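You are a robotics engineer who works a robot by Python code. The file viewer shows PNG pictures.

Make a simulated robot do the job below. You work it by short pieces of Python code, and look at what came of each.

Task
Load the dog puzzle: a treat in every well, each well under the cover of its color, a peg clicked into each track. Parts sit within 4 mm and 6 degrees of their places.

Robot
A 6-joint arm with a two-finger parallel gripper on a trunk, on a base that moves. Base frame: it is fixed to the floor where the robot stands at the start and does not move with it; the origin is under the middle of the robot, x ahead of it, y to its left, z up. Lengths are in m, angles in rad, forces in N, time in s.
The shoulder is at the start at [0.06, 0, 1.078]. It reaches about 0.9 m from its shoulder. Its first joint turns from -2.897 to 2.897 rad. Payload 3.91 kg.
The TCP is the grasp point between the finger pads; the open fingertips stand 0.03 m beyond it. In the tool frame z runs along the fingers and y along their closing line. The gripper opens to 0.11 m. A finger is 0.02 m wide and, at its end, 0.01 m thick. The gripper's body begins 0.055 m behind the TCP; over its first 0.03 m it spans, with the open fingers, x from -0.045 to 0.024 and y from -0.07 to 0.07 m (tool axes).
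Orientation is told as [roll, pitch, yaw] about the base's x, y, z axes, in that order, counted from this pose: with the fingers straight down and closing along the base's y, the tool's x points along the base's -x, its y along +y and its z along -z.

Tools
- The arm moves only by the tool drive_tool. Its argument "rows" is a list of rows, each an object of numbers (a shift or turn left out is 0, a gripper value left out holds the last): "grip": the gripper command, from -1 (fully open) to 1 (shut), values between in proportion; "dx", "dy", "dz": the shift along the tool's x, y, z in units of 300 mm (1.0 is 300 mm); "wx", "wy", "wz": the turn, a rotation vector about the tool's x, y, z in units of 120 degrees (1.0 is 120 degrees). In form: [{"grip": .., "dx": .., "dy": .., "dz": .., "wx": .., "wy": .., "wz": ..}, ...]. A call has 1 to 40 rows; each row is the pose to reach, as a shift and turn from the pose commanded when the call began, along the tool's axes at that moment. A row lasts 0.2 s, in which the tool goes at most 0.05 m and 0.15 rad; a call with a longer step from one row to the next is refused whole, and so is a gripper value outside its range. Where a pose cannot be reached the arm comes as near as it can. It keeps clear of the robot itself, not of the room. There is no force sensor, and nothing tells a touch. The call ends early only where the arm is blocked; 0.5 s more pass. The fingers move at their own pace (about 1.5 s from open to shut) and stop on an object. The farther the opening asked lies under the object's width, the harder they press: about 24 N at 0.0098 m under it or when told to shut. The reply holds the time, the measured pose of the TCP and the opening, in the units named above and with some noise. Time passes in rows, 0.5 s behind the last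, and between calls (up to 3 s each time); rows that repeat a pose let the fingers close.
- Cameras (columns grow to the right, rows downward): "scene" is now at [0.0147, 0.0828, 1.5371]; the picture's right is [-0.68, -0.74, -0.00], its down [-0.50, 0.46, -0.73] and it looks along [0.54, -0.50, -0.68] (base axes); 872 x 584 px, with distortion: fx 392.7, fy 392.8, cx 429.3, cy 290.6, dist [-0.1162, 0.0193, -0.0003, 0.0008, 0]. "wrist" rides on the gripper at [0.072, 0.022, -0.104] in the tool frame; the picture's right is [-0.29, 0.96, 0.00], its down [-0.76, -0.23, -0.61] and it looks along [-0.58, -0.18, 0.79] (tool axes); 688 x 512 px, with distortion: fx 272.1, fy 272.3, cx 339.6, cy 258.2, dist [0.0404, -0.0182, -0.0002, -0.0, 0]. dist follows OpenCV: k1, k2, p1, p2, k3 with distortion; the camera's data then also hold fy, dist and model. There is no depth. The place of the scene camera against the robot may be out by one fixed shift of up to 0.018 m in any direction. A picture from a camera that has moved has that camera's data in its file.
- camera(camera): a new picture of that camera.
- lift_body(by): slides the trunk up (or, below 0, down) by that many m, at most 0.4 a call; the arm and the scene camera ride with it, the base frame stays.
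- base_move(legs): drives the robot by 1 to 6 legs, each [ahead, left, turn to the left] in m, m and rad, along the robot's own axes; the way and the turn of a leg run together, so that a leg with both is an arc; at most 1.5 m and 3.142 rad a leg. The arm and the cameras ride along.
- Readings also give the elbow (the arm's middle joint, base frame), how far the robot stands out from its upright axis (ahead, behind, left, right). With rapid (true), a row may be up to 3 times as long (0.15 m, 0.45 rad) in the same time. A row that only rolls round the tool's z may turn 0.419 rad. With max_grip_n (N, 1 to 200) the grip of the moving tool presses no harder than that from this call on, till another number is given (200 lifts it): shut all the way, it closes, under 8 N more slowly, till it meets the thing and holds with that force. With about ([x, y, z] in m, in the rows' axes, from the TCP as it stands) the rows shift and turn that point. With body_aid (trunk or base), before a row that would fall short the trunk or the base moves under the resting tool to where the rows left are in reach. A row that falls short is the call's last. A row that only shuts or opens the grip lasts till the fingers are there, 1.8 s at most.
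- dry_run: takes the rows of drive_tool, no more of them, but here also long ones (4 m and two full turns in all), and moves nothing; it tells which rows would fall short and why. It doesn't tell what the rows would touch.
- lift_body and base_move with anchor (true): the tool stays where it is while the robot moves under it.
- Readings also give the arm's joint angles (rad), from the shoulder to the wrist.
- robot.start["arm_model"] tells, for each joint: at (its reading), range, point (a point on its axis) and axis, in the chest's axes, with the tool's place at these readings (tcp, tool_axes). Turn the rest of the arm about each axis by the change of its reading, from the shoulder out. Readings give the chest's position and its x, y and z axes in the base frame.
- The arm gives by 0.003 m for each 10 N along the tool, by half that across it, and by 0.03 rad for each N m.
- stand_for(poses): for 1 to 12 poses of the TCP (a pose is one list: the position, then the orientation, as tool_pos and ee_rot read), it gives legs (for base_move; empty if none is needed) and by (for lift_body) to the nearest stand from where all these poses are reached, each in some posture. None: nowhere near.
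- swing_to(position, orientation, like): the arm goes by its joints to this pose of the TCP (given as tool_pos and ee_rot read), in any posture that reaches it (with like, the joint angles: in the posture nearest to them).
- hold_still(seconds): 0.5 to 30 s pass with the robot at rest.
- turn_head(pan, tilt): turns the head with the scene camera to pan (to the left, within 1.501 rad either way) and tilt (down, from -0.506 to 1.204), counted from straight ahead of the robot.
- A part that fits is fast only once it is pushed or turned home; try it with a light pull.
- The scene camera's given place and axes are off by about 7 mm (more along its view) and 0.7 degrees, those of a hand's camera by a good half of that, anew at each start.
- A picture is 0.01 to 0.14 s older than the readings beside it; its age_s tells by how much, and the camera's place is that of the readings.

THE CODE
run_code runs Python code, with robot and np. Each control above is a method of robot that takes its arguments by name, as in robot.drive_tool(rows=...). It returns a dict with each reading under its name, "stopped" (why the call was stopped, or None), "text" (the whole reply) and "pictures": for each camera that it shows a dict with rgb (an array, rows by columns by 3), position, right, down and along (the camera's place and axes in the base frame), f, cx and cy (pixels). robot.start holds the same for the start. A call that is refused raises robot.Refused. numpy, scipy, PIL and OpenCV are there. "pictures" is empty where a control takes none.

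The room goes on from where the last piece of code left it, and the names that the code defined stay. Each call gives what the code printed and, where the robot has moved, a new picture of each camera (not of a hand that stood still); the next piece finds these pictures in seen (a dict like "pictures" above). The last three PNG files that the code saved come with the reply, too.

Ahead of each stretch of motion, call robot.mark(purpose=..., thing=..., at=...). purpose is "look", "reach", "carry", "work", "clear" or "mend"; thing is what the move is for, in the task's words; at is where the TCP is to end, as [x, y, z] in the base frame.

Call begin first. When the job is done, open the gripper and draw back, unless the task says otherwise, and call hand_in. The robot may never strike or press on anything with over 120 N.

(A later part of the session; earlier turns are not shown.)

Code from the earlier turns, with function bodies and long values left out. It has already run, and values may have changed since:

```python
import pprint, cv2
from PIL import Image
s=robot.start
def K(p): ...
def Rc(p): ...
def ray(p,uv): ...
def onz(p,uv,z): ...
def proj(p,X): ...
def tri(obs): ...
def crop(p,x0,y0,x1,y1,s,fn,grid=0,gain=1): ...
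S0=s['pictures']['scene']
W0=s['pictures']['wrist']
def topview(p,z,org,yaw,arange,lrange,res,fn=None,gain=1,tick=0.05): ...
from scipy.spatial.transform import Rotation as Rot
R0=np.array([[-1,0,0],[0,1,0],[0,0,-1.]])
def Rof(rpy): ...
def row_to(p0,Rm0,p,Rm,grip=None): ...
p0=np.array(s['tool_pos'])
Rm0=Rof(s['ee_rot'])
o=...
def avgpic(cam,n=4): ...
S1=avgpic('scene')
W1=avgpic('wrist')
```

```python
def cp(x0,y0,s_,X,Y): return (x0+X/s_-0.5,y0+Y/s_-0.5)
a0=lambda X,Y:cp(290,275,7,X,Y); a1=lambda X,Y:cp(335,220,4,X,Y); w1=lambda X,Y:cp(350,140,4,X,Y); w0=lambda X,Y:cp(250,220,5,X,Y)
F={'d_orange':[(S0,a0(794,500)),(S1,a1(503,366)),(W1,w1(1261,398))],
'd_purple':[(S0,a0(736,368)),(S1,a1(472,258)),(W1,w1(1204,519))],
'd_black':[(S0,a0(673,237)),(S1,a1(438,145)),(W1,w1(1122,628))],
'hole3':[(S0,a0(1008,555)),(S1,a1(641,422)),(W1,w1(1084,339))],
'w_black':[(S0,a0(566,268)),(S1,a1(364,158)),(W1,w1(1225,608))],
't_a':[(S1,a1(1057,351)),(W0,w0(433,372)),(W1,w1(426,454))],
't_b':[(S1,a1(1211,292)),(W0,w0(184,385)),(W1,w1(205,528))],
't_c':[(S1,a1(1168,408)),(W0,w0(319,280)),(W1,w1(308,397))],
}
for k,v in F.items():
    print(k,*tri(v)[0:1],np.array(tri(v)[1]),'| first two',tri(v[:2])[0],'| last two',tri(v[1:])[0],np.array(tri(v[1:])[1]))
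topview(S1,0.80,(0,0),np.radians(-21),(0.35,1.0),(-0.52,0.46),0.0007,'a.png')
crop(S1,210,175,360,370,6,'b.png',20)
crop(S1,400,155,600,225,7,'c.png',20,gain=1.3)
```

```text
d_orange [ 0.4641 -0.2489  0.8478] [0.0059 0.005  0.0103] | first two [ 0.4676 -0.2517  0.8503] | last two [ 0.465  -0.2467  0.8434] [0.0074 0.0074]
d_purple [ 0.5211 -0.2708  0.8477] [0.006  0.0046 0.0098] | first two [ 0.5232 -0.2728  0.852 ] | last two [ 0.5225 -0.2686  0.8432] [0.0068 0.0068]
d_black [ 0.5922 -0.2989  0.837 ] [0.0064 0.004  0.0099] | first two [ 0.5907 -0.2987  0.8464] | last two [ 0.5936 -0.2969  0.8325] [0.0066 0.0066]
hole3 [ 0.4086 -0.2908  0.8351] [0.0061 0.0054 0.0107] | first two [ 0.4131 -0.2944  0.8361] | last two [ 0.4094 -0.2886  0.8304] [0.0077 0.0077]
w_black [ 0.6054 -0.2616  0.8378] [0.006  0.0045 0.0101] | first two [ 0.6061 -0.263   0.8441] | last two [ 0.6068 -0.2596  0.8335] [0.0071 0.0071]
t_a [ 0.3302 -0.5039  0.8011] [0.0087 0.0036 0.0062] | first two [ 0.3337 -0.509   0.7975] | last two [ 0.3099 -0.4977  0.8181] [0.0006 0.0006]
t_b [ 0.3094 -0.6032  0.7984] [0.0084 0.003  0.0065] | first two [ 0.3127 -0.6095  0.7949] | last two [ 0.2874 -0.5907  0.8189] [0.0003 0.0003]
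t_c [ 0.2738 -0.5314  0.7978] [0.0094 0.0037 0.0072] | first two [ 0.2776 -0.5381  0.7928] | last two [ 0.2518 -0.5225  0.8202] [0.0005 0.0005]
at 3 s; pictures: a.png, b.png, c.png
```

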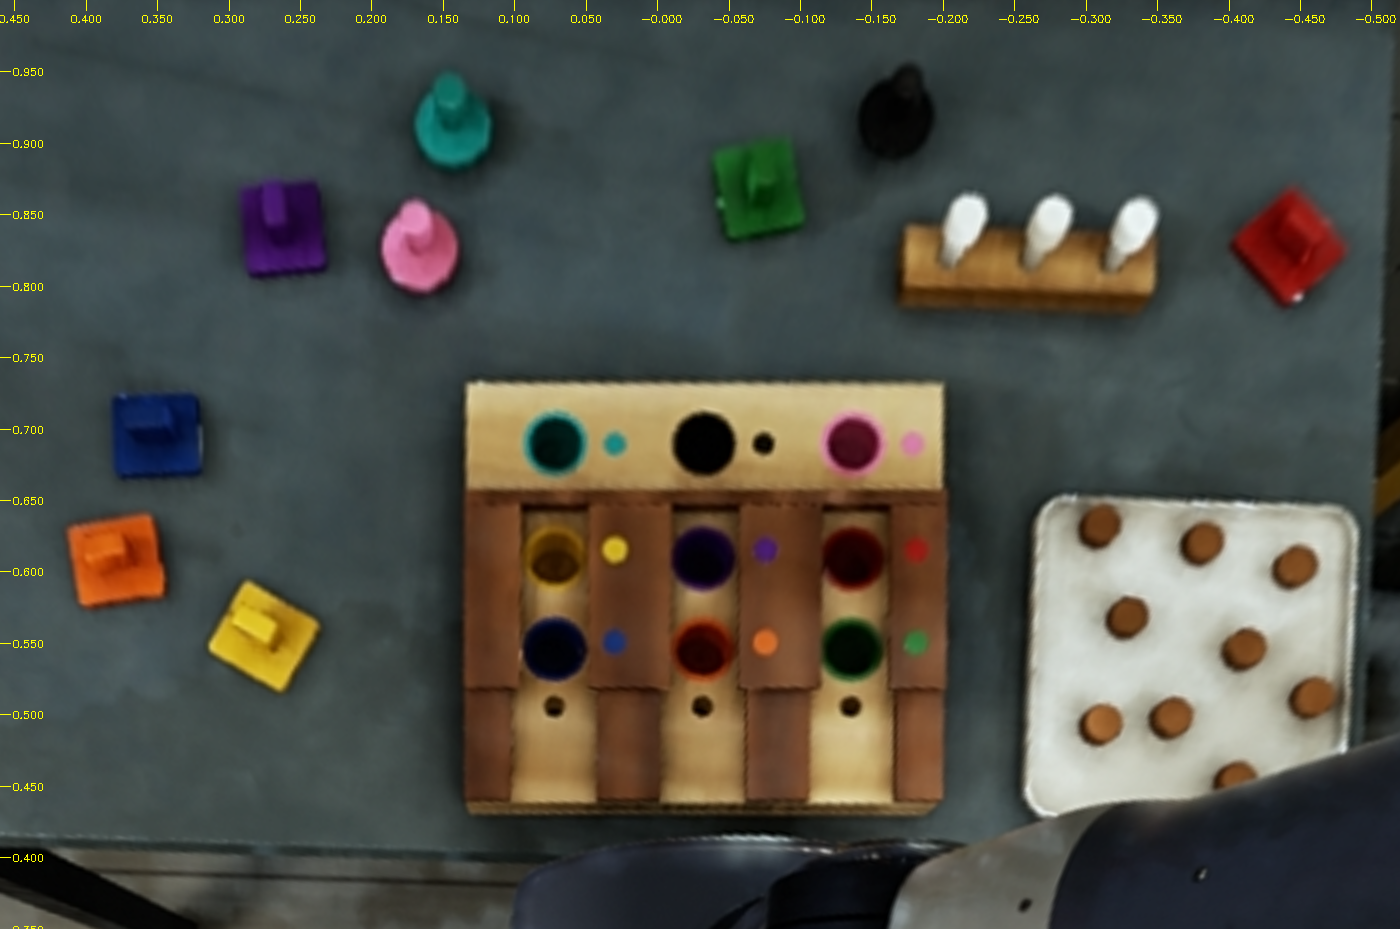

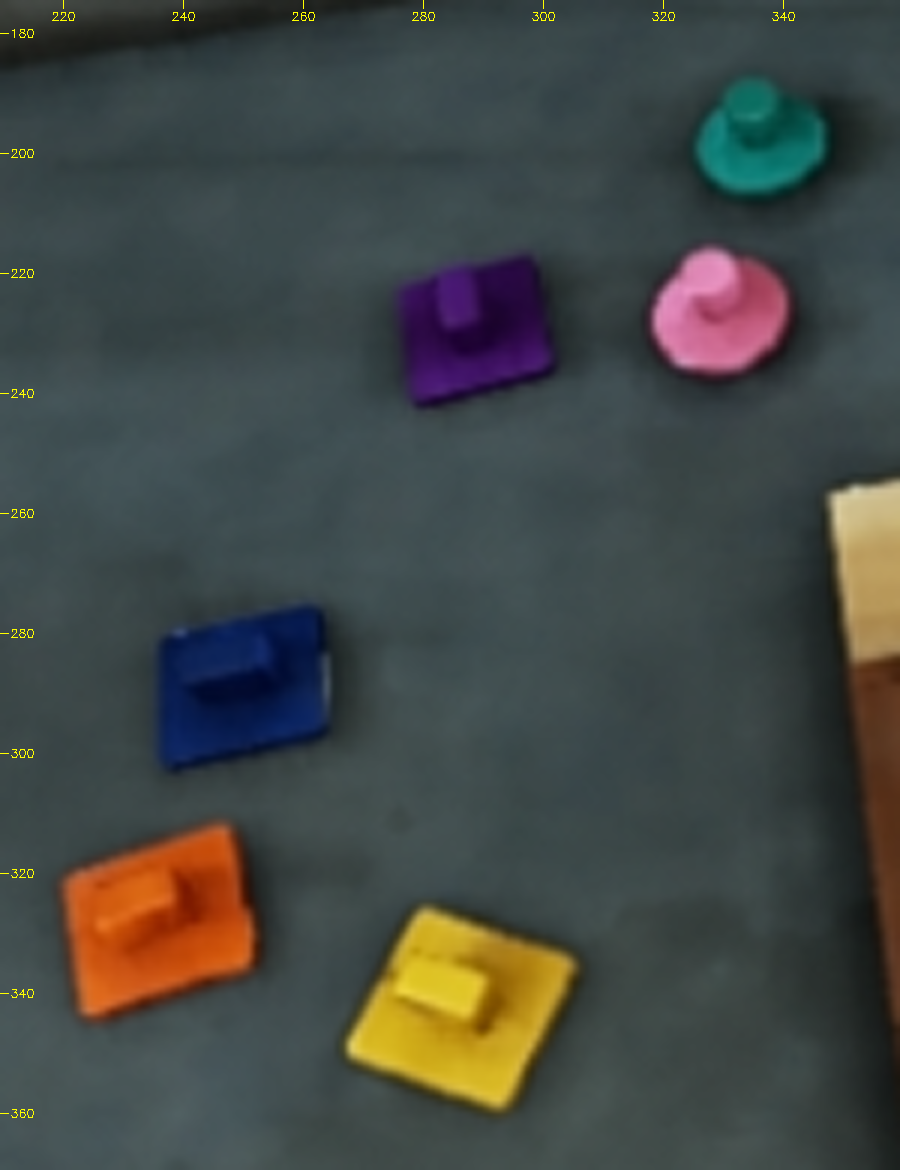

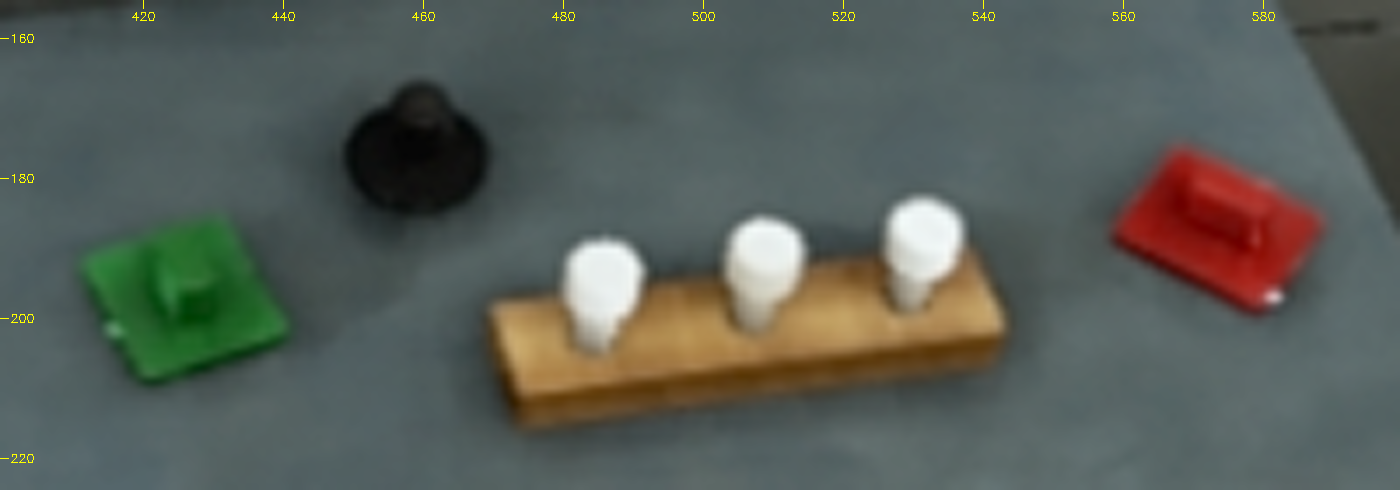

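```python
from scipy.spatial.transform import Slerp
YW=np.radians(-21)
def Rz(t): return Rot.from_euler('z',t).as_matrix()
RW=Rz(YW)
def B(a,l,z): return RW@np.array([a,l,z],float)      # work -> base
def Wk(X): return np.array(X)@RW                      # base -> work
def RT(deg): return Rz(YW+np.radians(deg))@R0
def orth(M):
    U,_,Vt=np.linalg.svd(M);return U@Vt
Rt0=orth(np.array(s['chest axes']).T@np.array(s['arm_model']['tool_axes']).T)
Rm=orth(Rt0.T@Rc(W0)); tm=np.array([0.072,0.0217,-0.104])
def toolpose(p):
    R=orth(Rc(p))@Rm.T; return np.array(p['position'])-R@tm,R
def rpyW(R): return np.degrees(Rot.from_matrix(RW.T@R@R0.T).as_euler('xyz'))
def g_of(w): return float(np.clip(1-w/0.055,-1,1))
CMD={}
CMD['p'],CMD['R']=toolpose(W1);CMD['w']=0.11
print(Wk(CMD['p']),rpyW(CMD['R']))
PICS=[];LOG=[]
def snap(tag='',n=3):
    p=avgpic('wrist',n);p['tag']=tag;p['tp'],p['tR']=toolpose(p);p['width']=LOG[-1]['width'] if LOG else .11
    p['cmd']=(CMD['p'].copy(),CMD['R'].copy());PICS.append(p)
    print('pic',len(PICS)-1,tag,'tool',Wk(p['tp']),rpyW(p['tR']).round(2),'err mm',(Wk(p['tp']-CMD['p'])*1e3).round(2),'w',p['width'])
    return p
def plan(way,R=None,w=None,v=0.22,acc=0.5,rad=0.03,vend=None,rspan=(0,1),wspan=(0,.6),p0=None,Rs=None,w0=None):
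    """way: base-frame waypoints; rounded corners, eased speed; returns list of (p,R,w)"""
    p0=CMD['p'] if p0 is None else p0;Rs=CMD['R'] if Rs is None else Rs;w0=CMD['w'] if w0 is None else w0
    R=Rs if R is None else R;w=w0 if w is None else w
    P=[np.array(p0)]+[np.array(x,float) for x in way];pts=[P[0]]
    for i in range(1,len(P)-1):
        u=P[i-1]-P[i];t=P[i+1]-P[i];lu,lt=np.linalg.norm(u),np.linalg.norm(t)
        ru=min(rad,lu*(.8 if i==1 else .5));rt=min(rad,lt*(.8 if i==len(P)-2 else .5))
        A=P[i]+u/max(lu,1e-9)*ru;C=P[i]+t/max(lt,1e-9)*rt
        pts+=[(1-q)**2*A+2*q*(1-q)*P[i]+q*q*C for q in np.linspace(0,1,12)]
    pts.append(P[-1]);pts=np.array(pts)
    sl=np.r_[0,np.cumsum(np.linalg.norm(np.diff(pts,axis=0),axis=1))];L=max(sl[-1],1e-6)
    ss=np.linspace(0,L,400);vv=np.minimum(v,np.minimum(np.sqrt(2*acc*ss+.03**2),np.sqrt(2*(vend or acc)*(L-ss)+.02**2)))
    tt=np.r_[0,np.cumsum(np.diff(ss)/(.5*(vv[1:]+vv[:-1])))]
    rv=Rot.from_matrix(R@Rs.T).as_rotvec();ang=np.linalg.norm(rv)
    n=max(1,int(np.ceil(tt[-1]/.2)),int(np.ceil(ang/0.14/(rspan[1]-rspan[0]))))
    out=[]
    for k in range(1,n+1):
        f=k/n;sk=np.interp(f*tt[-1],tt,ss);pk=np.array([np.interp(sk,sl,pts[:,j]) for j in range(3)])
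        fr=np.clip((f-rspan[0])/(rspan[1]-rspan[0]),0,1);fw=np.clip((f-wspan[0])/(wspan[1]-wspan[0]),0,1)
        out.append((pk,Rot.from_rotvec(rv*fr).as_matrix()@Rs,w if fw>0 else w0))
    return out
def rows_of(tr): return [row_to(CMD['p'],CMD['R'],p,R,g_of(w)) for p,R,w in tr]
def run(tr,check=True,**kw):
    rows=rows_of(tr)
    if check:
        t=robot.dry_run(rows=rows)['text']
        if 'every row' not in t: raise RuntimeError(t)
    o=robot.drive_tool(rows=rows,**kw);LOG.append({k:v for k,v in o.items() if k!='pictures'})
    CMD['p'],CMD['R'],CMD['w']=tr[-1][0].copy(),tr[-1][1].copy(),tr[-1][2]
    print('t',o['clock'],'rows',len(rows),'tcp',Wk(o['tool_pos']),'w',o['width'],'q',o['joint angles'],'chest',o['chest position'])
    if o['stopped']: print(o['text']);raise RuntimeError(o['stopped'])
    return o
def mark(pu,th,at): robot.mark(purpose=pu,thing=th,at=[float(x) for x in at])
mark('reach','treat',B(0.615,-0.30,0.842))
o=run(plan([B(0.52,-0.355,0.97)],RT(0),0.046));print(o['text'])
p=snap('above tray')
```

```text
[ 0.2205 -0.4806  1.0847] [-0.0046  0.0027 -0.6325]
t 5.8 rows 10 tcp [ 0.5214 -0.355   0.971 ] w 0.0461 q [0.801, 0.492, 0.0, 1.772, 0.0, 0.876, -0.81] chest [0.1553, -0.14, 1.0788]
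clock: 5.8
tool_pos: [0.3595, -0.5183, 0.971]
ee_rot: [0.001, -0.001, -0.368]
width: 0.0461
joint angles: [0.801, 0.492, 0.0, 1.772, 0.0, 0.876, -0.81]
elbow: [0.2692, -0.2967, 1.4143]
joints allow a turn about the tool's z of: [3.84, -2.094]
trunk travel left (down, up): [-0.518, 0.072]
robot x, y, heading: [0.1502, -0.1429, -0.368]
stands out: [0.387, 0.296, 0.296, 0.335]
chest position: [0.1553, -0.14, 1.0788]
chest axes: [[0.9302, -0.367, -0.0003], [0.367, 0.9302, 0.0002], [0.0002, -0.0003, 1.0]]
head pan, tilt: [-0.202, 1.052]
pic 0 above tray tool [ 0.521  -0.3565  0.9706] [-0.11 -0.03 -0.26] err mm [ 0.98 -1.51  0.58] w 0.0461
at 6 s; pictures: scene, wrist
```

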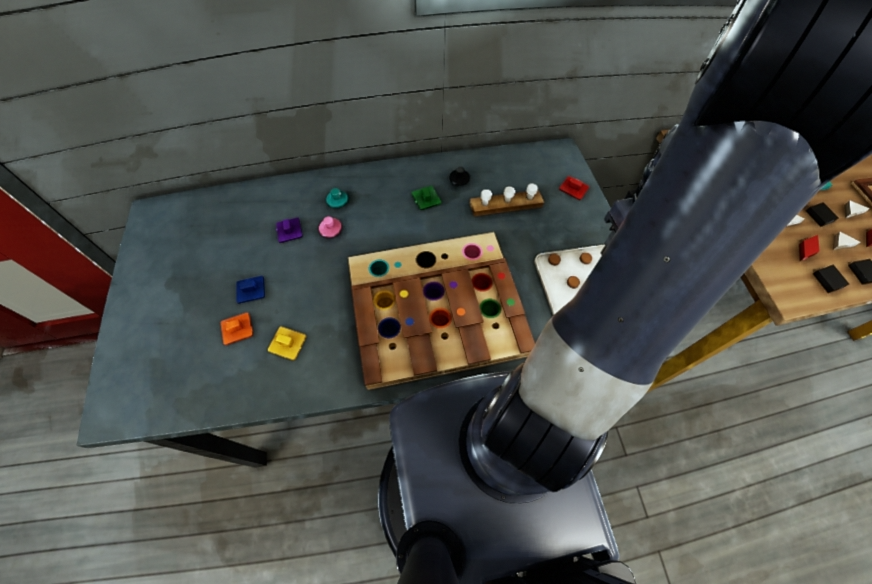

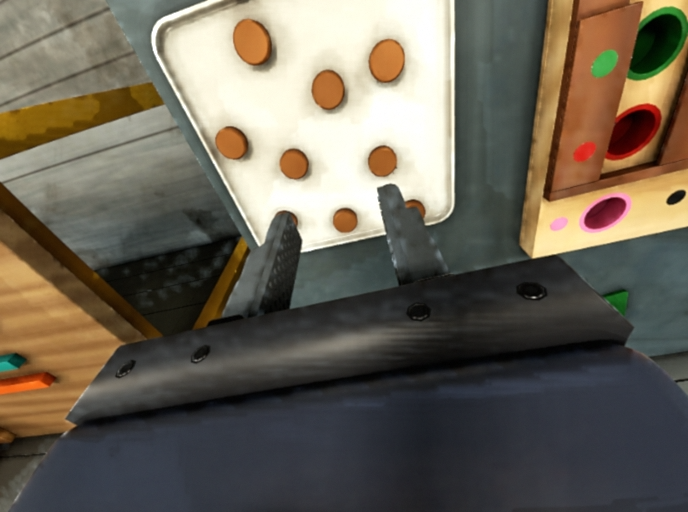

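```python
P0=PICS[0]
crop(P0,140,0,470,260,4,'a.png',20)
def fing(p,w,im=None):
    out=[]
    for sy in(-1,1):
        for dx in(-.01,.01):
            for dy in(0,.01): out.append(p['tp']+p['tR']@np.array([dx,sy*(w/2+dy),.03]))
    return proj(p,out)
W1['tp'],W1['tR']=toolpose(W1);W0['tp'],W0['tR']=toolpose(W0)
def show(p,x0,y0,x1,y1,sc,pts,gain=1.5):
    im=(255*(p['rgb'][y0:y1,x0:x1]/255.)**(1/gain)).astype(np.uint8);im=cv2.resize(im,None,fx=sc,fy=sc,interpolation=cv2.INTER_CUBIC)
    for u,v in pts: cv2.circle(im,(int(round((u-x0+.5)*sc)),int(round((v-y0+.5)*sc))),2,(255,0,0),-1)
    return im
f0=fing(P0,.0461);f1=fing(W1,.1101);print(f0,f1)
Image.fromarray(np.vstack([np.hstack([show(P0,250,190,330,270,8,f0),show(P0,360,165,440,245,8,f0)]),np.hstack([show(W1,190,205,270,285,8,f1),show(W1,425,150,505,230,8,f1)])])).save('b.png')
crop(P0,500,0,688,270,4,'c.png',20)
```

```text
[[307.3513 243.1221]
 [291.7519 247.1142]
 [294.2824 214.3589]
 [277.6007 218.9746]
 [383.7752 223.4655]
 [401.5056 218.8827]
 [376.3334 191.3985]
 [395.4605 185.987 ]] [[258.454  255.6149]
 [243.7458 259.3619]
 [242.058  228.7566]
 [226.3866 233.0504]
 [442.2495 208.3257]
 [461.6297 203.2946]
 [439.5642 173.4432]
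 [460.6167 167.4329]]
at 6 s; pictures: a.png, b.png, c.png
```

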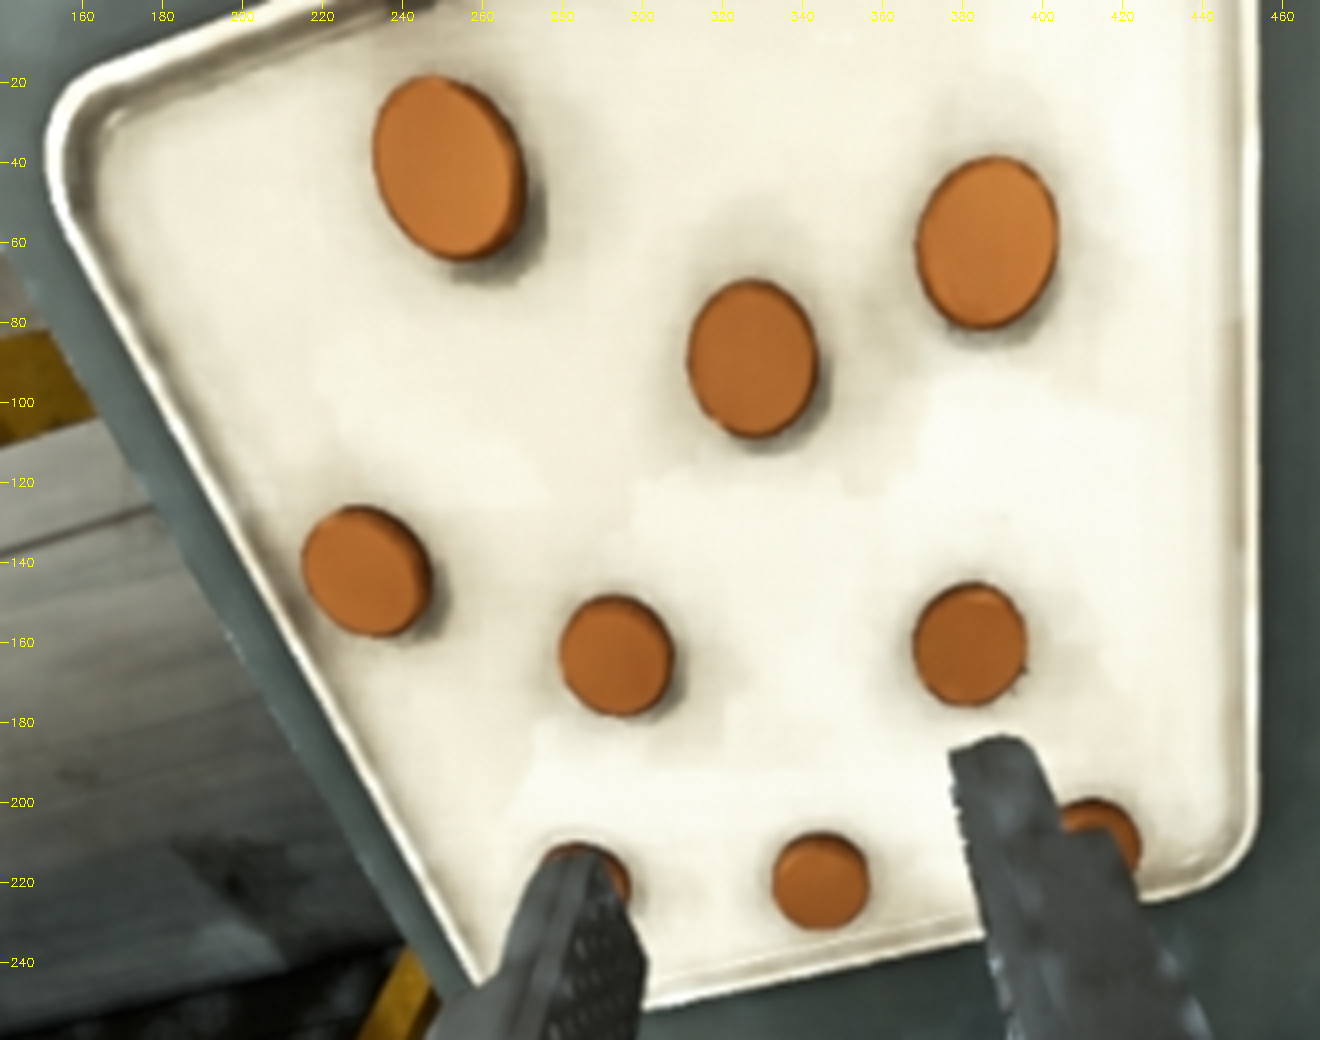

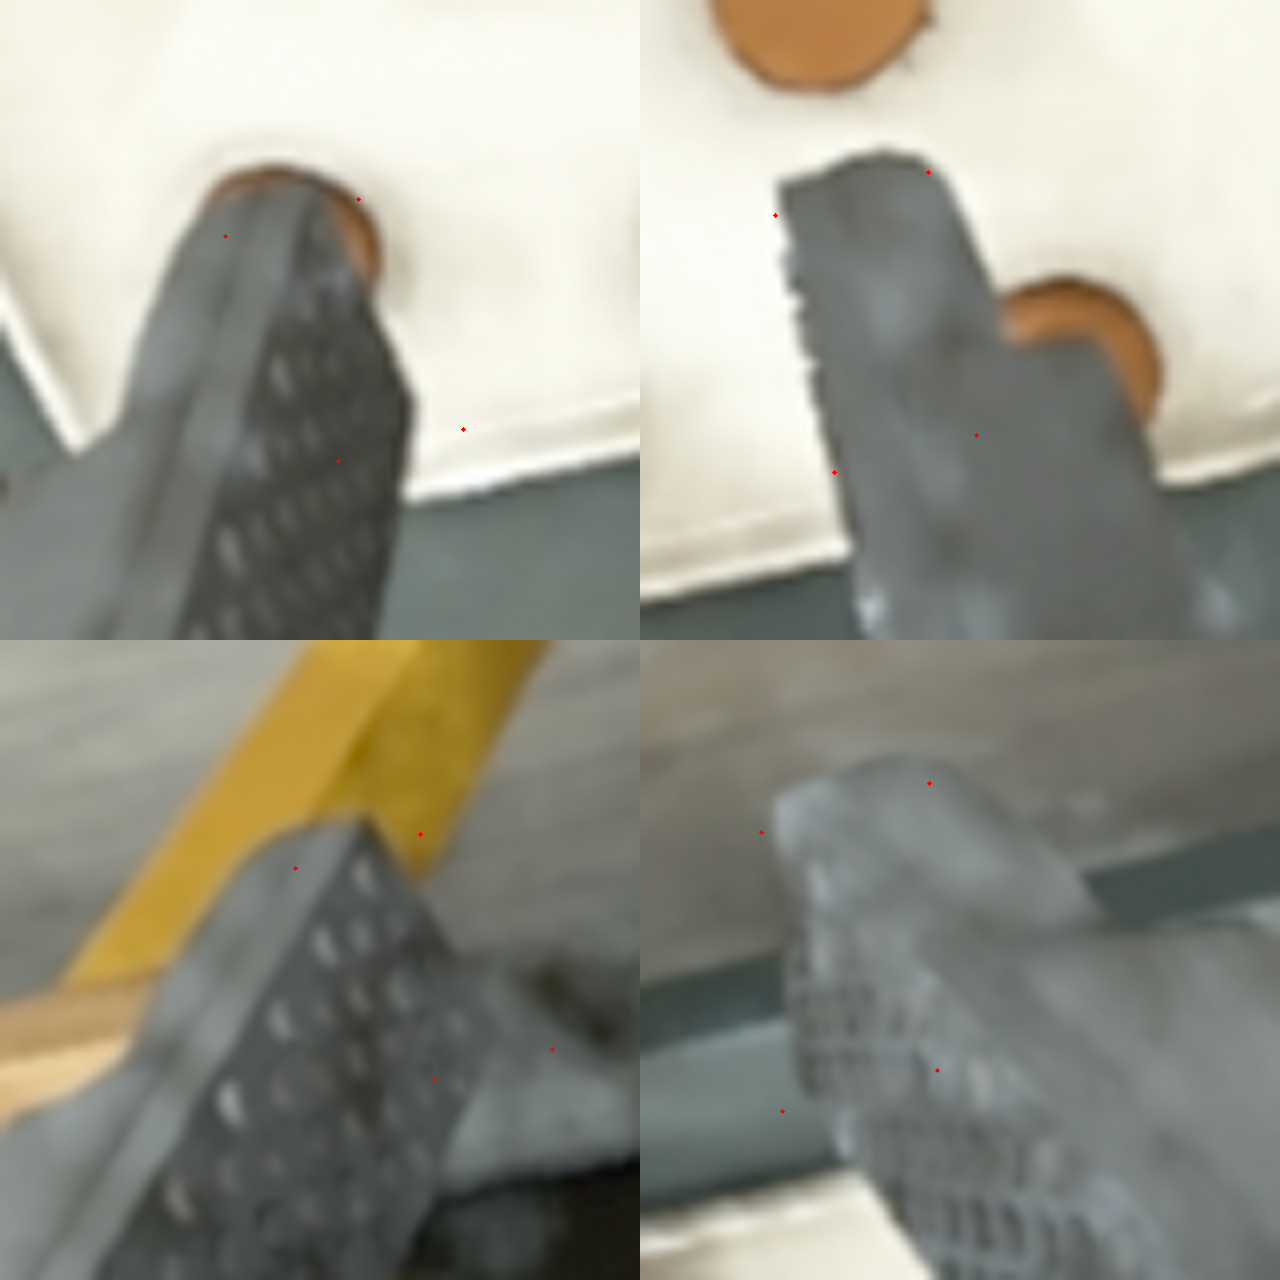

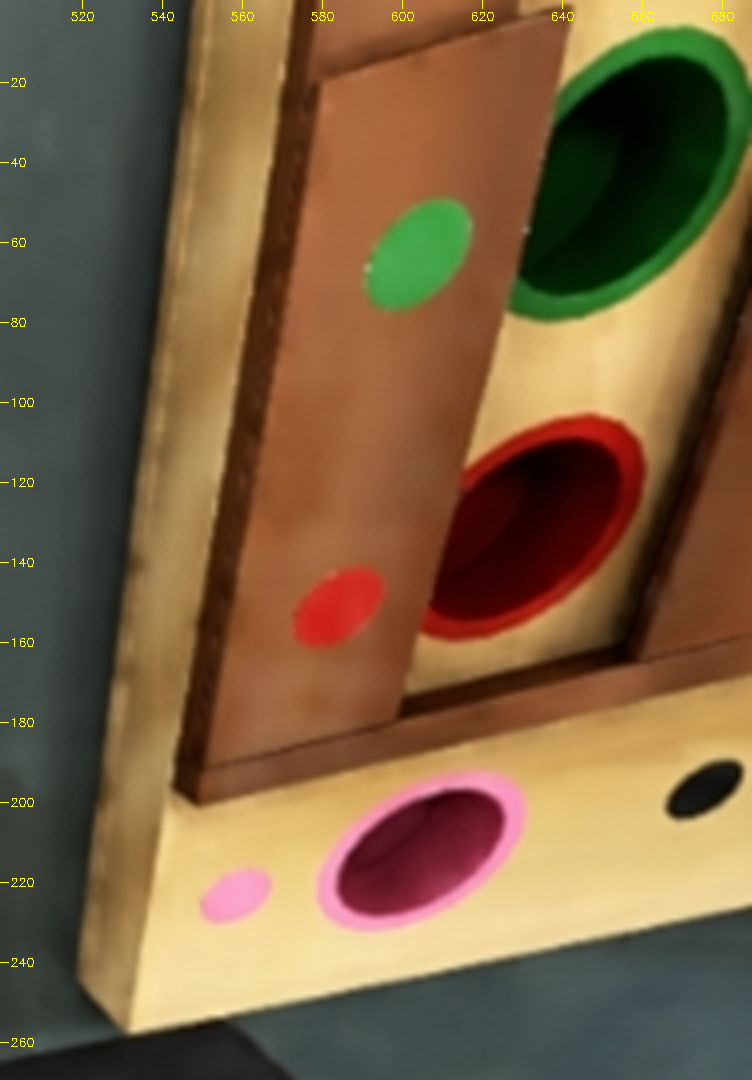

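```python
from scipy.optimize import least_squares
from scipy.ndimage import map_coordinates, gaussian_filter1d
HE=np.zeros(6)   # hand-eye correction: shift in tool axes, rotvec in camera axes
def cal(p,he=None):
    he=HE if he is None else he
    q=dict(p);R=p['tR']@Rm@Rot.from_rotvec(he[3:]).as_matrix()
    q['position']=p['tp']+p['tR']@(tm+he[:3]);q['right'],q['down'],q['along']=R.T;return q
def projf(p,X):
    X=np.asarray(X,float);c=(X-p['position'])@Rc(p)
    x=c[...,0]/c[...,2];y=c[...,1]/c[...,2];r2=x*x+y*y;k1,k2,p1,p2,k3=p['dist'];f=1+k1*r2+k2*r2*r2
    return np.stack([(x*f+2*p1*x*y+p2*(r2+2*x*x))*p['f']+p['cx'],(y*f+p1*(r2+2*y*y)+2*p2*x*y)*p['fy']+p['cy']],-1)
def sample(p,X):
    uv=projf(p,X);return np.stack([map_coordinates(p['rgb'][...,k].astype(float),[uv[...,1],uv[...,0]],order=1,cval=np.nan) for k in range(3)],-1)
def circ(p,C,r,dr=0.003,it=3,fixr=False,chan=None,tol=0.0005):
    C=np.array(C,float);th=np.linspace(0,2*np.pi,90,endpoint=False);U=np.c_[np.cos(th),np.sin(th),0*th]
    for i in range(it):
        d=dr if i==0 else min(dr,0.0018);rr=np.arange(r-d-.0006,r+d+.0006,0.0001)
        S=sample(p,C+U[:,None]*rr[None,:,None])
        if chan is not None: G=np.maximum(gaussian_filter1d(S@np.array(chan,float),3,axis=1,order=1),0)
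        else: G=np.linalg.norm(gaussian_filter1d(S,3,axis=1,order=1),axis=2)
        ok=~np.isnan(G).any(1);G=np.nan_to_num(G);G[:,:5]=0;G[:,-5:]=0
        k=G.argmax(1);m=G.max(1)
        if ok.sum()<20: return None
        ok&=m>0.3*np.percentile(m[ok],70)
        Wt=np.maximum(G-0.6*m[:,None],0)*(np.abs(np.arange(len(rr))[None]-k[:,None])<12);re=(Wt*rr).sum(1)/(Wt.sum(1)+1e-9)
        E=(C+U*re[:,None])[ok,:2]
        if len(E)<15: return None
        f=lambda x:np.linalg.norm(E-x[:2],axis=1)-(r if fixr else x[2])
        so=least_squares(f,[C[0],C[1],r],loss='cauchy',f_scale=tol*.6,x_scale=.001);C[:2]=so.x[:2]
        if not fixr: r=so.x[2]
    e=f(so.x);inl=np.abs(e)<tol
    return dict(C=C,r=r,uv=projf(p,C),inl=inl.sum()/90,sd=e[inl].std() if inl.any() else 1)
OBS=[]  # (name,pic,uv,sigma)
ta=lambda X,Y:cp(140,0,4,X,Y)
TP={'t1':(450,168),'t2':(752,358),'t3':(987,242),'t4':(366,571),'t5':(616,655),'t6':(970,644),'t8':(821,880),'t7':(578,890),'t9':(1092,848)}
PT={}
for k,u in TP.items():
    c=circ(P0,onz(P0,ta(*u),.816),.012,chan=(-1,0,2))
    print(k,Wk(c['C']),round(c['r'],4),c['inl'],c['uv']);PT[k]=c['C']
    if k not in('t7','t9'): OBS.append((k,P0,c['uv'],.5))
for k,p,u in [('t1',W0,w0(319,280)),('t2',W0,w0(433,372)),('t4',W0,w0(184,385)),('t1',W1,w1(308,397)),('t2',W1,w1(426,454)),('t4',W1,w1(205,528))]:
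    c=circ(p,onz(p,u,.816),.012,chan=(-1,0,2),tol=.001);print(k,Wk(c['C']),round(c['r'],4),c['inl'],c['uv']);OBS.append((k,p,c['uv'],.5))
tc=lambda X,Y:cp(500,0,4,X,Y)
for k,p,u,z,r in [('d_green',P0,tc(418,255),.843,.008),('d_red',P0,tc(338,607),.843,.008),('d_pink',P0,tc(235,895),.831,.008),('d_black',P0,tc(705,789),.831,.008),('w_pink',P0,tc(421,851),.831,.018),
  ('d_orange',W1,w1(1261,398),.843,.008),('d_purple',W1,w1(1204,519),.843,.008),('d_black',W1,w1(1122,628),.831,.008),('hole3',W1,w1(1084,339),.831,.007),('w_black',W1,w1(1225,608),.831,.021)]:
    c=circ(p,onz(p,u,z),r,dr=.002,tol=.001);print(k,Wk(c['C']),round(c['r'],4),c['inl'],c['uv']);OBS.append((k,p,c['uv'],.4));PT[k]=c['C']
for k in('t1','t2','t4','d_black'):
    X,e=tri([(o[1],o[2]) for o in OBS if o[0]==k]);print(k,Wk(X),np.array(e))
```

```text
t1 [ 0.4288 -0.3958  0.816 ] 0.0137 0.9111111111111111 [252.0055  42.6963]
t2 [ 0.473  -0.3518  0.816 ] 0.0134 1.0 [327.7641  90.1749]
t3 [ 0.4686 -0.3032  0.816 ] 0.0135 1.0 [386.3943  61.2369]
t4 [ 0.4858 -0.4474  0.816 ] 0.0143 0.5555555555555556 [231.3354 142.8844]
t5 [ 0.5193 -0.4013  0.816 ] 0.014 0.7333333333333333 [293.7737 164.11  ]
t6 [ 0.5412 -0.3212  0.816 ] 0.0141 0.6777777777777778 [382.1467 161.3105]
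t8 [ 0.5911 -0.3724  0.816 ] 0.0145 0.36666666666666664 [344.7017 220.2968]
t7 [ 0.573 -0.434  0.816] 0.0131 0.5555555555555556 [285.3895 220.902 ]
t9 [ 0.6039 -0.3051  0.816 ] 0.0166 0.35555555555555557 [408.947  213.9398]
t1 [ 0.4261 -0.3975  0.816 ] 0.0149 0.6222222222222222 [313.5271 275.8064]
t2 [ 0.4684 -0.3539  0.816 ] 0.0144 0.5333333333333333 [336.0134 293.6371]
t4 [ 0.4832 -0.4494  0.816 ] 0.0153 0.5 [286.1523 296.6644]
t1 [ 0.4267 -0.3967  0.816 ] 0.0148 0.6888888888888889 [426.4318 239.1002]
t2 [ 0.471 -0.353  0.816] 0.0151 0.6555555555555556 [455.8265 253.4131]
t4 [ 0.4835 -0.4484  0.816 ] 0.0152 0.6 [400.7312 271.7246]
d_green [ 0.512  -0.1648  0.843 ] 0.0079 1.0 [604.148   63.4865]
d_red [ 0.5732 -0.1652  0.843 ] 0.0078 1.0 [584.1517 151.5895]
d_pink [ 0.6507 -0.1651  0.831 ] 0.0079 1.0 [558.4995 223.6347]
d_black [ 0.6516 -0.0642  0.831 ] 0.0076 0.8666666666666667 [675.6405 197.0636]
w_pink [ 0.6511 -0.1247  0.831 ] 0.0175 1.0 [604.318  213.2943]
d_orange [ 0.5134 -0.0643  0.843 ] 0.0082 1.0 [664.7944 239.0052]
d_purple [ 0.5747 -0.0647  0.843 ] 0.0081 0.9666666666666667 [650.417 269.243]
d_black [ 0.6528 -0.0641  0.831 ] 0.0073 0.9222222222222223 [630.0479 296.5339]
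hole3 [ 0.4759 -0.1237  0.831 ] 0.007 0.9888888888888889 [620.5218 224.429 ]
w_black [ 0.6533 -0.0237  0.831 ] 0.0211 0.9444444444444444 [655.5427 291.8816]
t1 [ 0.4286 -0.3968  0.8133] [0.0004 0.0009 0.0005]
t2 [ 0.4733 -0.3526  0.8121] [0.0005 0.0013 0.001 ]
t4 [ 0.4862 -0.449   0.8131] [0.0004 0.001  0.0007]
d_black [ 0.65   -0.0663  0.8329] [0. 0.]
at 6 s; pictures: none, as the robot has not moved
```

```python
mark('reach','treat',B(0.606,-0.300,0.842))
o=run(plan([B(0.60,-0.303,0.905),B(0.605,-0.300,0.878)],RT(0),0.046))
P1=snap('above t9')
```

```text
t 7.6 rows 5 tcp [ 0.6068 -0.2983  0.878 ] w 0.0461 q [0.559, 0.754, 0.0, 1.71, 0.002, 0.675, -0.567] chest [0.1556, -0.14, 1.0788]
pic 1 above t9 tool [ 0.6052 -0.2986  0.8789] [-0.08  0.07 -0.17] err mm [0.22 1.44 0.94] w 0.0461
at 8 s; pictures: scene, wrist
```

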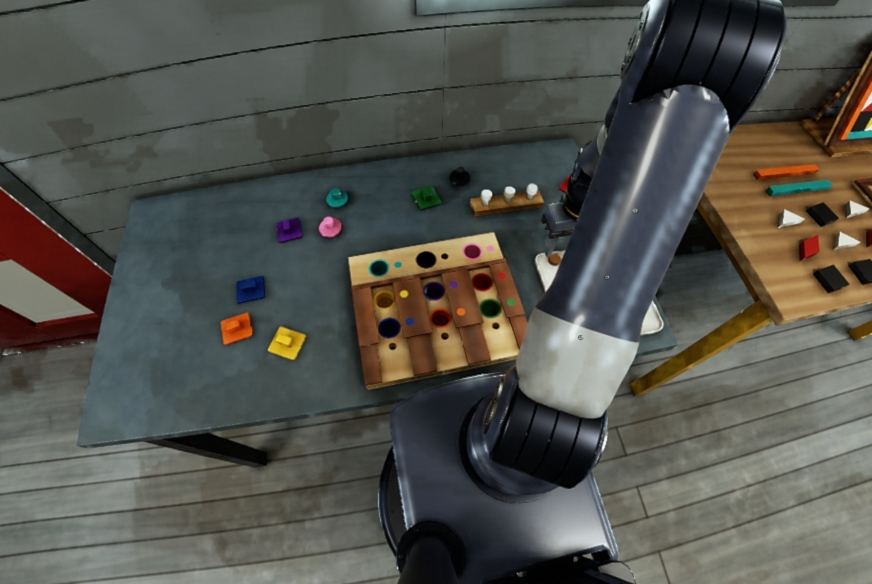

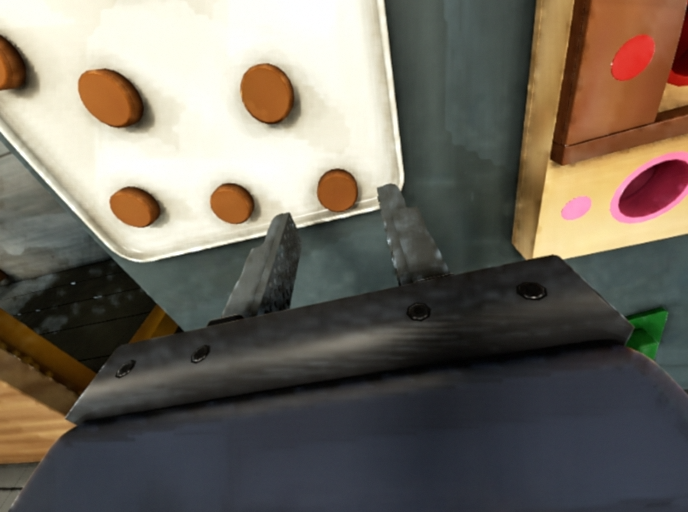

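```python
def norm_pts(p,uv):
    n=cv2.undistortPointsIter(np.array(uv,float).reshape(-1,1,2),K(p),np.array(p['dist'],float),None,None,(3,100,1e-9))[:,0]
    return np.c_[n,np.ones(len(n))]
def sil_treat(p,C,thr=None):
    """subpixel outline of an orange-brown treat"""
    q=cal(p);C=np.array(C);th=np.linspace(0,2*np.pi,60,endpoint=False);U=np.c_[np.cos(th),np.sin(th),0*th];rr=np.arange(.006,.024,.0001)
    X=C+U[:,None]*rr[None,:,None];S=sample(q,X)
    sat=(S[...,0]-S[...,2])/(S[...,0]+10); b=S[...,2]; out=[]
    for i in range(60):
        if np.isnan(b[i]).any() or sat[i,0]<.5: continue
        k=np.argmax(sat[i]<.42)
        if k<5 or k>len(rr)-22: continue
        lo=b[i,max(0,k-20):k].min();hi=b[i,k+20]
        if hi-lo<40: continue
        j=max(0,k-20)+np.argmin(b[i,max(0,k-20):k]);j+=np.argmax(b[i,j:]>(lo+hi)/2)
        out.append(X[i,j])
    return projf(q,np.array(out))
def cyl_res(q,n,C,r,zb,zt):
    d=n@Rc(q).T;o=q['position'];A=o[:2]+d[:,:2]*((zb-o[2])/d[:,2])[:,None];Bb=o[:2]+d[:,:2]*((zt-o[2])/d[:,2])[:,None]
    e=Bb-A;t=np.clip(((C[:2]-A)*e).sum(1)/((e*e).sum(1)+1e-12),0,1)
    return np.linalg.norm(A+e*t[:,None]-C[:2],axis=1)-r
PT['t9']=onz(P1,(337,190),.816);PT['t7']=onz(P1,(134,207),.816)
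SIL=[]
for p,ks in [(P0,'1234568'),(P1,'56789'),(W0,'124'),(W1,'124')]:
    for k in ks:
        uv=sil_treat(p,PT['t'+k]);SIL.append(('t'+k,p,uv,norm_pts(p,uv)))
OBS=[o for o in OBS if not o[0].startswith('t')]
for k,u,z,r in [('d_red',(633,57),.843,.008),('d_pink',(576,208),.831,.008),('w_pink',(655,187),.831,.0175)]:
    c=circ(P1,onz(P1,u,z),r,dr=.002);print(k,Wk(c['C']),round(c['r'],4),c['inl'],c['uv']);OBS.append((k,P1,c['uv'],.3))
FOBS=[(.0461,-1,1,(288.5,212.4)),(.0461,1,1,(376.9,187.5)),(.0461,-1,-1,(301.4,239.5)),(.1101,-1,1,(234.75,226.75)),(.1101,1,1,(441.1,169.5))]
def BA(usef=1.,verbose=True):
    global HE,TRE,ZZ
    names=sorted({o[0] for o in OBS});tn=sorted({o[0] for o in SIL})
    pics=[];[pics.append(o[1]) for o in OBS+SIL if not any(o[1] is q for q in pics)]
    ix={id(q):i for i,q in enumerate(pics)}
    lip=lambda k:k in('d_green','d_red','d_orange','d_purple','d_yellow','d_blue')
    x0=np.r_[HE,ZZ,TRE,.001,.01,np.concatenate([PT[k][:2] for k in names+tn]),np.zeros(3*len(pics))]
    n0=13+2*len(names+tn)
    def f(x,parts=False):
        he=x[:6];zf,zl=x[6:8];r,zb,zt=x[8:11];gap,hw=x[11:13];P=dict(zip(names+tn,x[13:n0].reshape(-1,2)));dp=x[n0:].reshape(-1,3)
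        Q=[]
        for q,d in zip(pics,dp):
            q=cal(q,he);q['position']=q['position']+d;Q.append(q)
        r1=np.concatenate([(projf(Q[ix[id(p)]],np.r_[P[k],zl if lip(k) else zf])-uv)/sg for k,p,uv,sg in OBS])
        r2=np.concatenate([cyl_res(Q[ix[id(p)]],n,P[k],r,zb,zt)/(np.linalg.norm(p['position'][:2]-P[k])**2+(p['position'][2]-zt)**2)**.5*272/1.2 for k,p,uv,n in SIL])
        q=cal(P0,he);r3=np.concatenate([(projf(q,P0['tp']+P0['tR']@np.array([sx*hw,sy*(w/2+gap),.03]))-uv)/.7*usef for w,sy,sx,uv in FOBS])
        r4=np.r_[he[:3]/.004,he[3:]/.007,(hw-.01)/.001,(gap-.001)/.002,np.concatenate([d/(.001 if q is W0 else .0002) for q,d in zip(pics,dp)])]
        if parts: return r1,r2,r3,dp
        return np.r_[r1,r2,r3,r4]
    so=least_squares(f,x0,loss='soft_l1',x_scale=.001);x=so.x;sd=np.sqrt(np.diag(np.linalg.pinv(so.jac.T@so.jac)))
    HE=x[:6];ZZ=x[6:8];TRE=x[8:11]
    for k,v in zip(names+tn,x[13:n0].reshape(-1,2)): PT[k]=np.r_[v,TRE[1:].mean() if k in tn else ZZ[int(lip(k))]]
    r1,r2,r3,dp=f(x,True)
    print('HE mm',HE[:3]*1e3,'deg',np.degrees(HE[3:]),'sd',sd[:3]*1e3,np.degrees(sd[3:6]));print('floor,lip',ZZ,'treat r,zb,zt',TRE,'gap,hw',x[11:13],'sd',sd[6:13]*1e3)
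    print('rms',r1.std(),r2.std(),r3.std(),'max dp',np.abs(dp).max())
    if verbose:
        for k in names+tn: print(k,Wk(PT[k]))
    return r1,r2,r3,dp
ZZ=np.array([.831,.843]);TRE=np.array([.0135,.811,.821])
r=BA();print(r[2])
crop(P1,190,40,430,250,5,'a.png',20)
```

```text
d_red [ 0.5722 -0.163   0.843 ] 0.0079 1.0 [632.557   57.8357]
d_pink [ 0.65   -0.1627  0.831 ] 0.008 1.0 [575.8798 208.0796]
w_pink [ 0.6502 -0.1222  0.831 ] 0.0177 0.8 [653.637  189.8871]
HE mm [-3.392   0.1665  1.7907] deg [-0.0059  0.2376 -0.0791] sd [0.8485 0.3887 1.4462] [0.1201 0.0768 0.1295]
floor,lip [0.8329 0.8434] treat r,zb,zt [0.0135 0.8074 0.8147] gap,hw [0.0012 0.0093] sd [2.1345 1.9435 0.0649 1.533  1.5311 0.4422 0.2885]
rms 0.22880609340398092 0.24152320465437 0.3569331713011429 max dp 0.0012956551007314368
d_black [ 0.6515 -0.0646  0.8329]
d_green [ 0.5141 -0.164   0.8434]
d_orange [ 0.5147 -0.0632  0.8434]
d_pink [ 0.6506 -0.1645  0.8329]
d_purple [ 0.5758 -0.0633  0.8434]
d_red [ 0.5748 -0.1641  0.8434]
hole3 [ 0.476  -0.1241  0.8329]
w_black [ 0.6522 -0.0238  0.8329]
w_pink [ 0.6508 -0.1248  0.8329]
t1 [ 0.4322 -0.3942  0.811 ]
t2 [ 0.4765 -0.3497  0.811 ]
t3 [ 0.4718 -0.301   0.811 ]
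t4 [ 0.49   -0.4461  0.811 ]
t5 [ 0.5236 -0.3996  0.811 ]
t6 [ 0.5453 -0.3189  0.811 ]
t7 [ 0.5799 -0.4338  0.811 ]
t8 [ 0.596  -0.3701  0.811 ]
t9 [ 0.6077 -0.2992  0.811 ]
[-0.1073 -0.2018 -0.4242  0.1455 -0.3657  0.3379  0.6879  0.2004  0.3023 -0.413 ]
at 8 s; pictures: a.png
```

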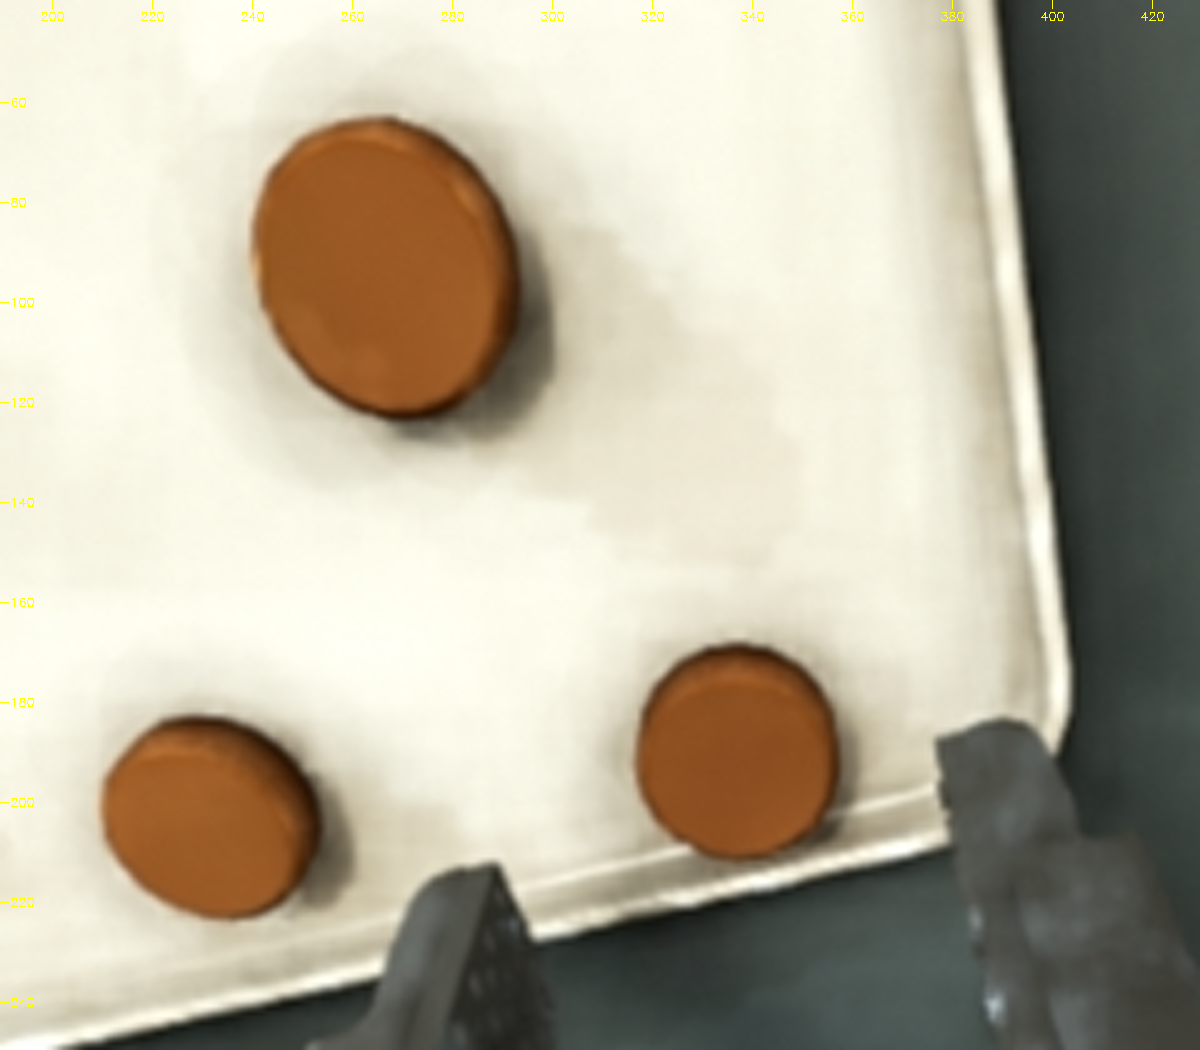

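```python
def chain(*segs):
    tr=[];p,R,w=CMD['p'],CMD['R'],CMD['w']
    for sg in segs:
        if isinstance(sg,float): t=[(p,R,sg)]
        elif sg=='hold': t=[(p,R,w)]
        else: t=plan(p0=p,Rs=R,w0=w,**sg)
        tr+=t;p,R,w=t[-1]
    return tr
mark('reach','treat',B(0.6072,-0.300,0.838))
o=run(chain(dict(way=[B(0.607,-0.300,0.8378)],vend=.15),0.021))
P2=snap('grip t9')
crop(P2,230,150,450,300,5,'a.png',20,gain=1.3)
```

```text
t 9.5 rows 5 tcp [ 0.6062 -0.3013  0.8394] w 0.0243 q [0.56, 0.852, 0.0, 1.7, 0.002, 0.588, -0.569] chest [0.1557, -0.1401, 1.0788]
pic 2 grip t9 tool [ 0.6067 -0.3008  0.8392] [-0.09 -0.04 -0.08] err mm [-0.33 -0.78  1.38] w 0.0243
at 10 s; pictures: scene, wrist, a.png
```

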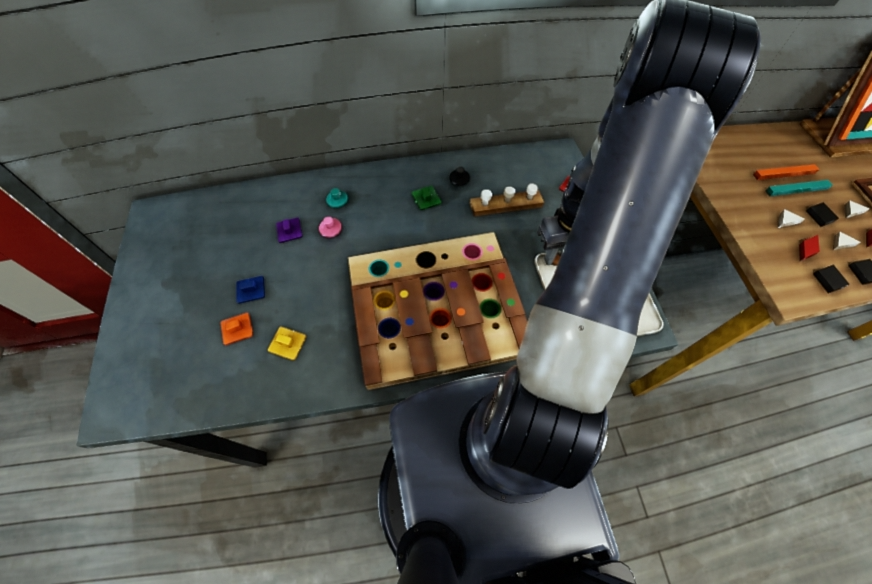

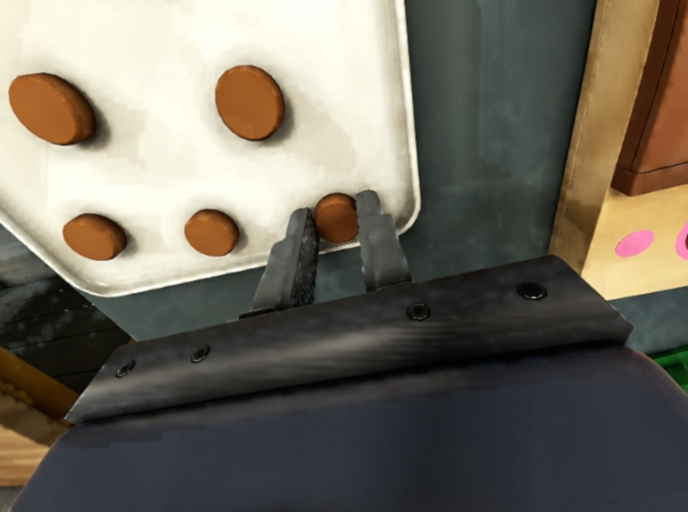

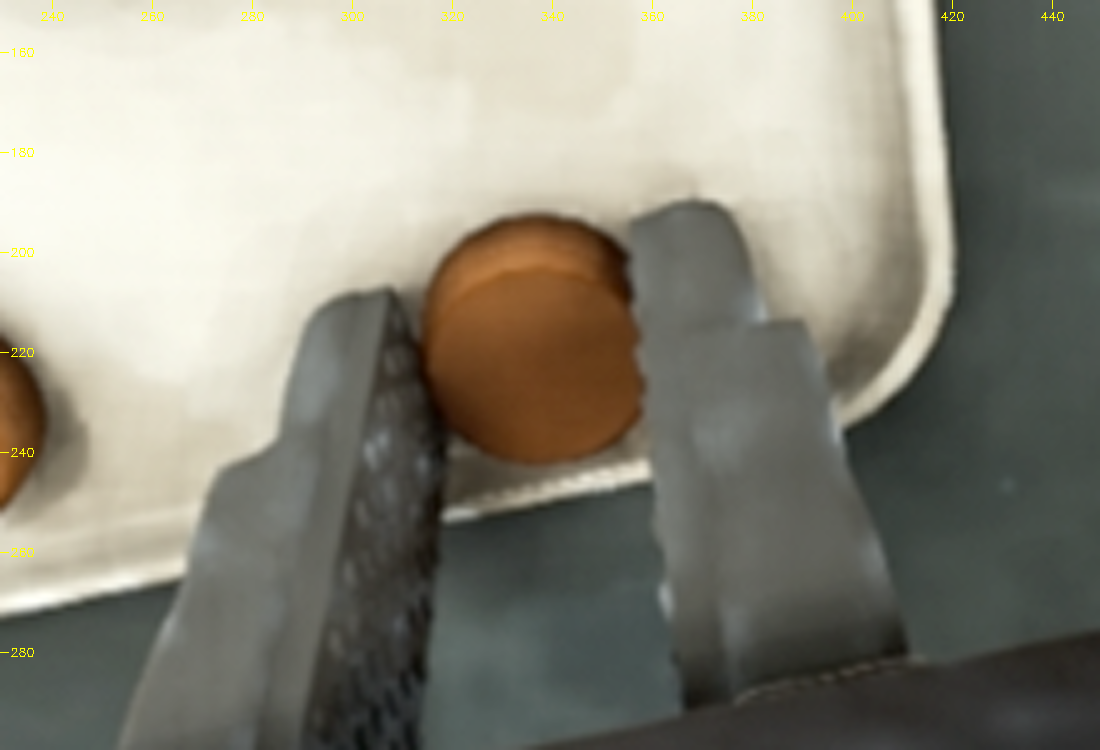

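```python
mark('carry','treat to the teal well',B(0.653,0.077,0.866))
o=run(plan([B(0.607,-0.298,0.905),B(0.653,0.077,0.915),B(0.653,0.077,0.895)],rad=.04))
P3=snap('above teal')
```

```text
t 12.9 rows 12 tcp [0.6513 0.0755 0.8946] w 0.0243 q [-0.375, 0.728, 0.0, 1.674, -0.002, 0.738, 0.368] chest [0.1565, -0.1398, 1.0779]
pic 3 above teal tool [0.6508 0.0768 0.8965] [-0.01  0.01 -0.21] err mm [-2.25 -0.17  1.5 ] w 0.0243
at 13 s; pictures: scene, wrist
```

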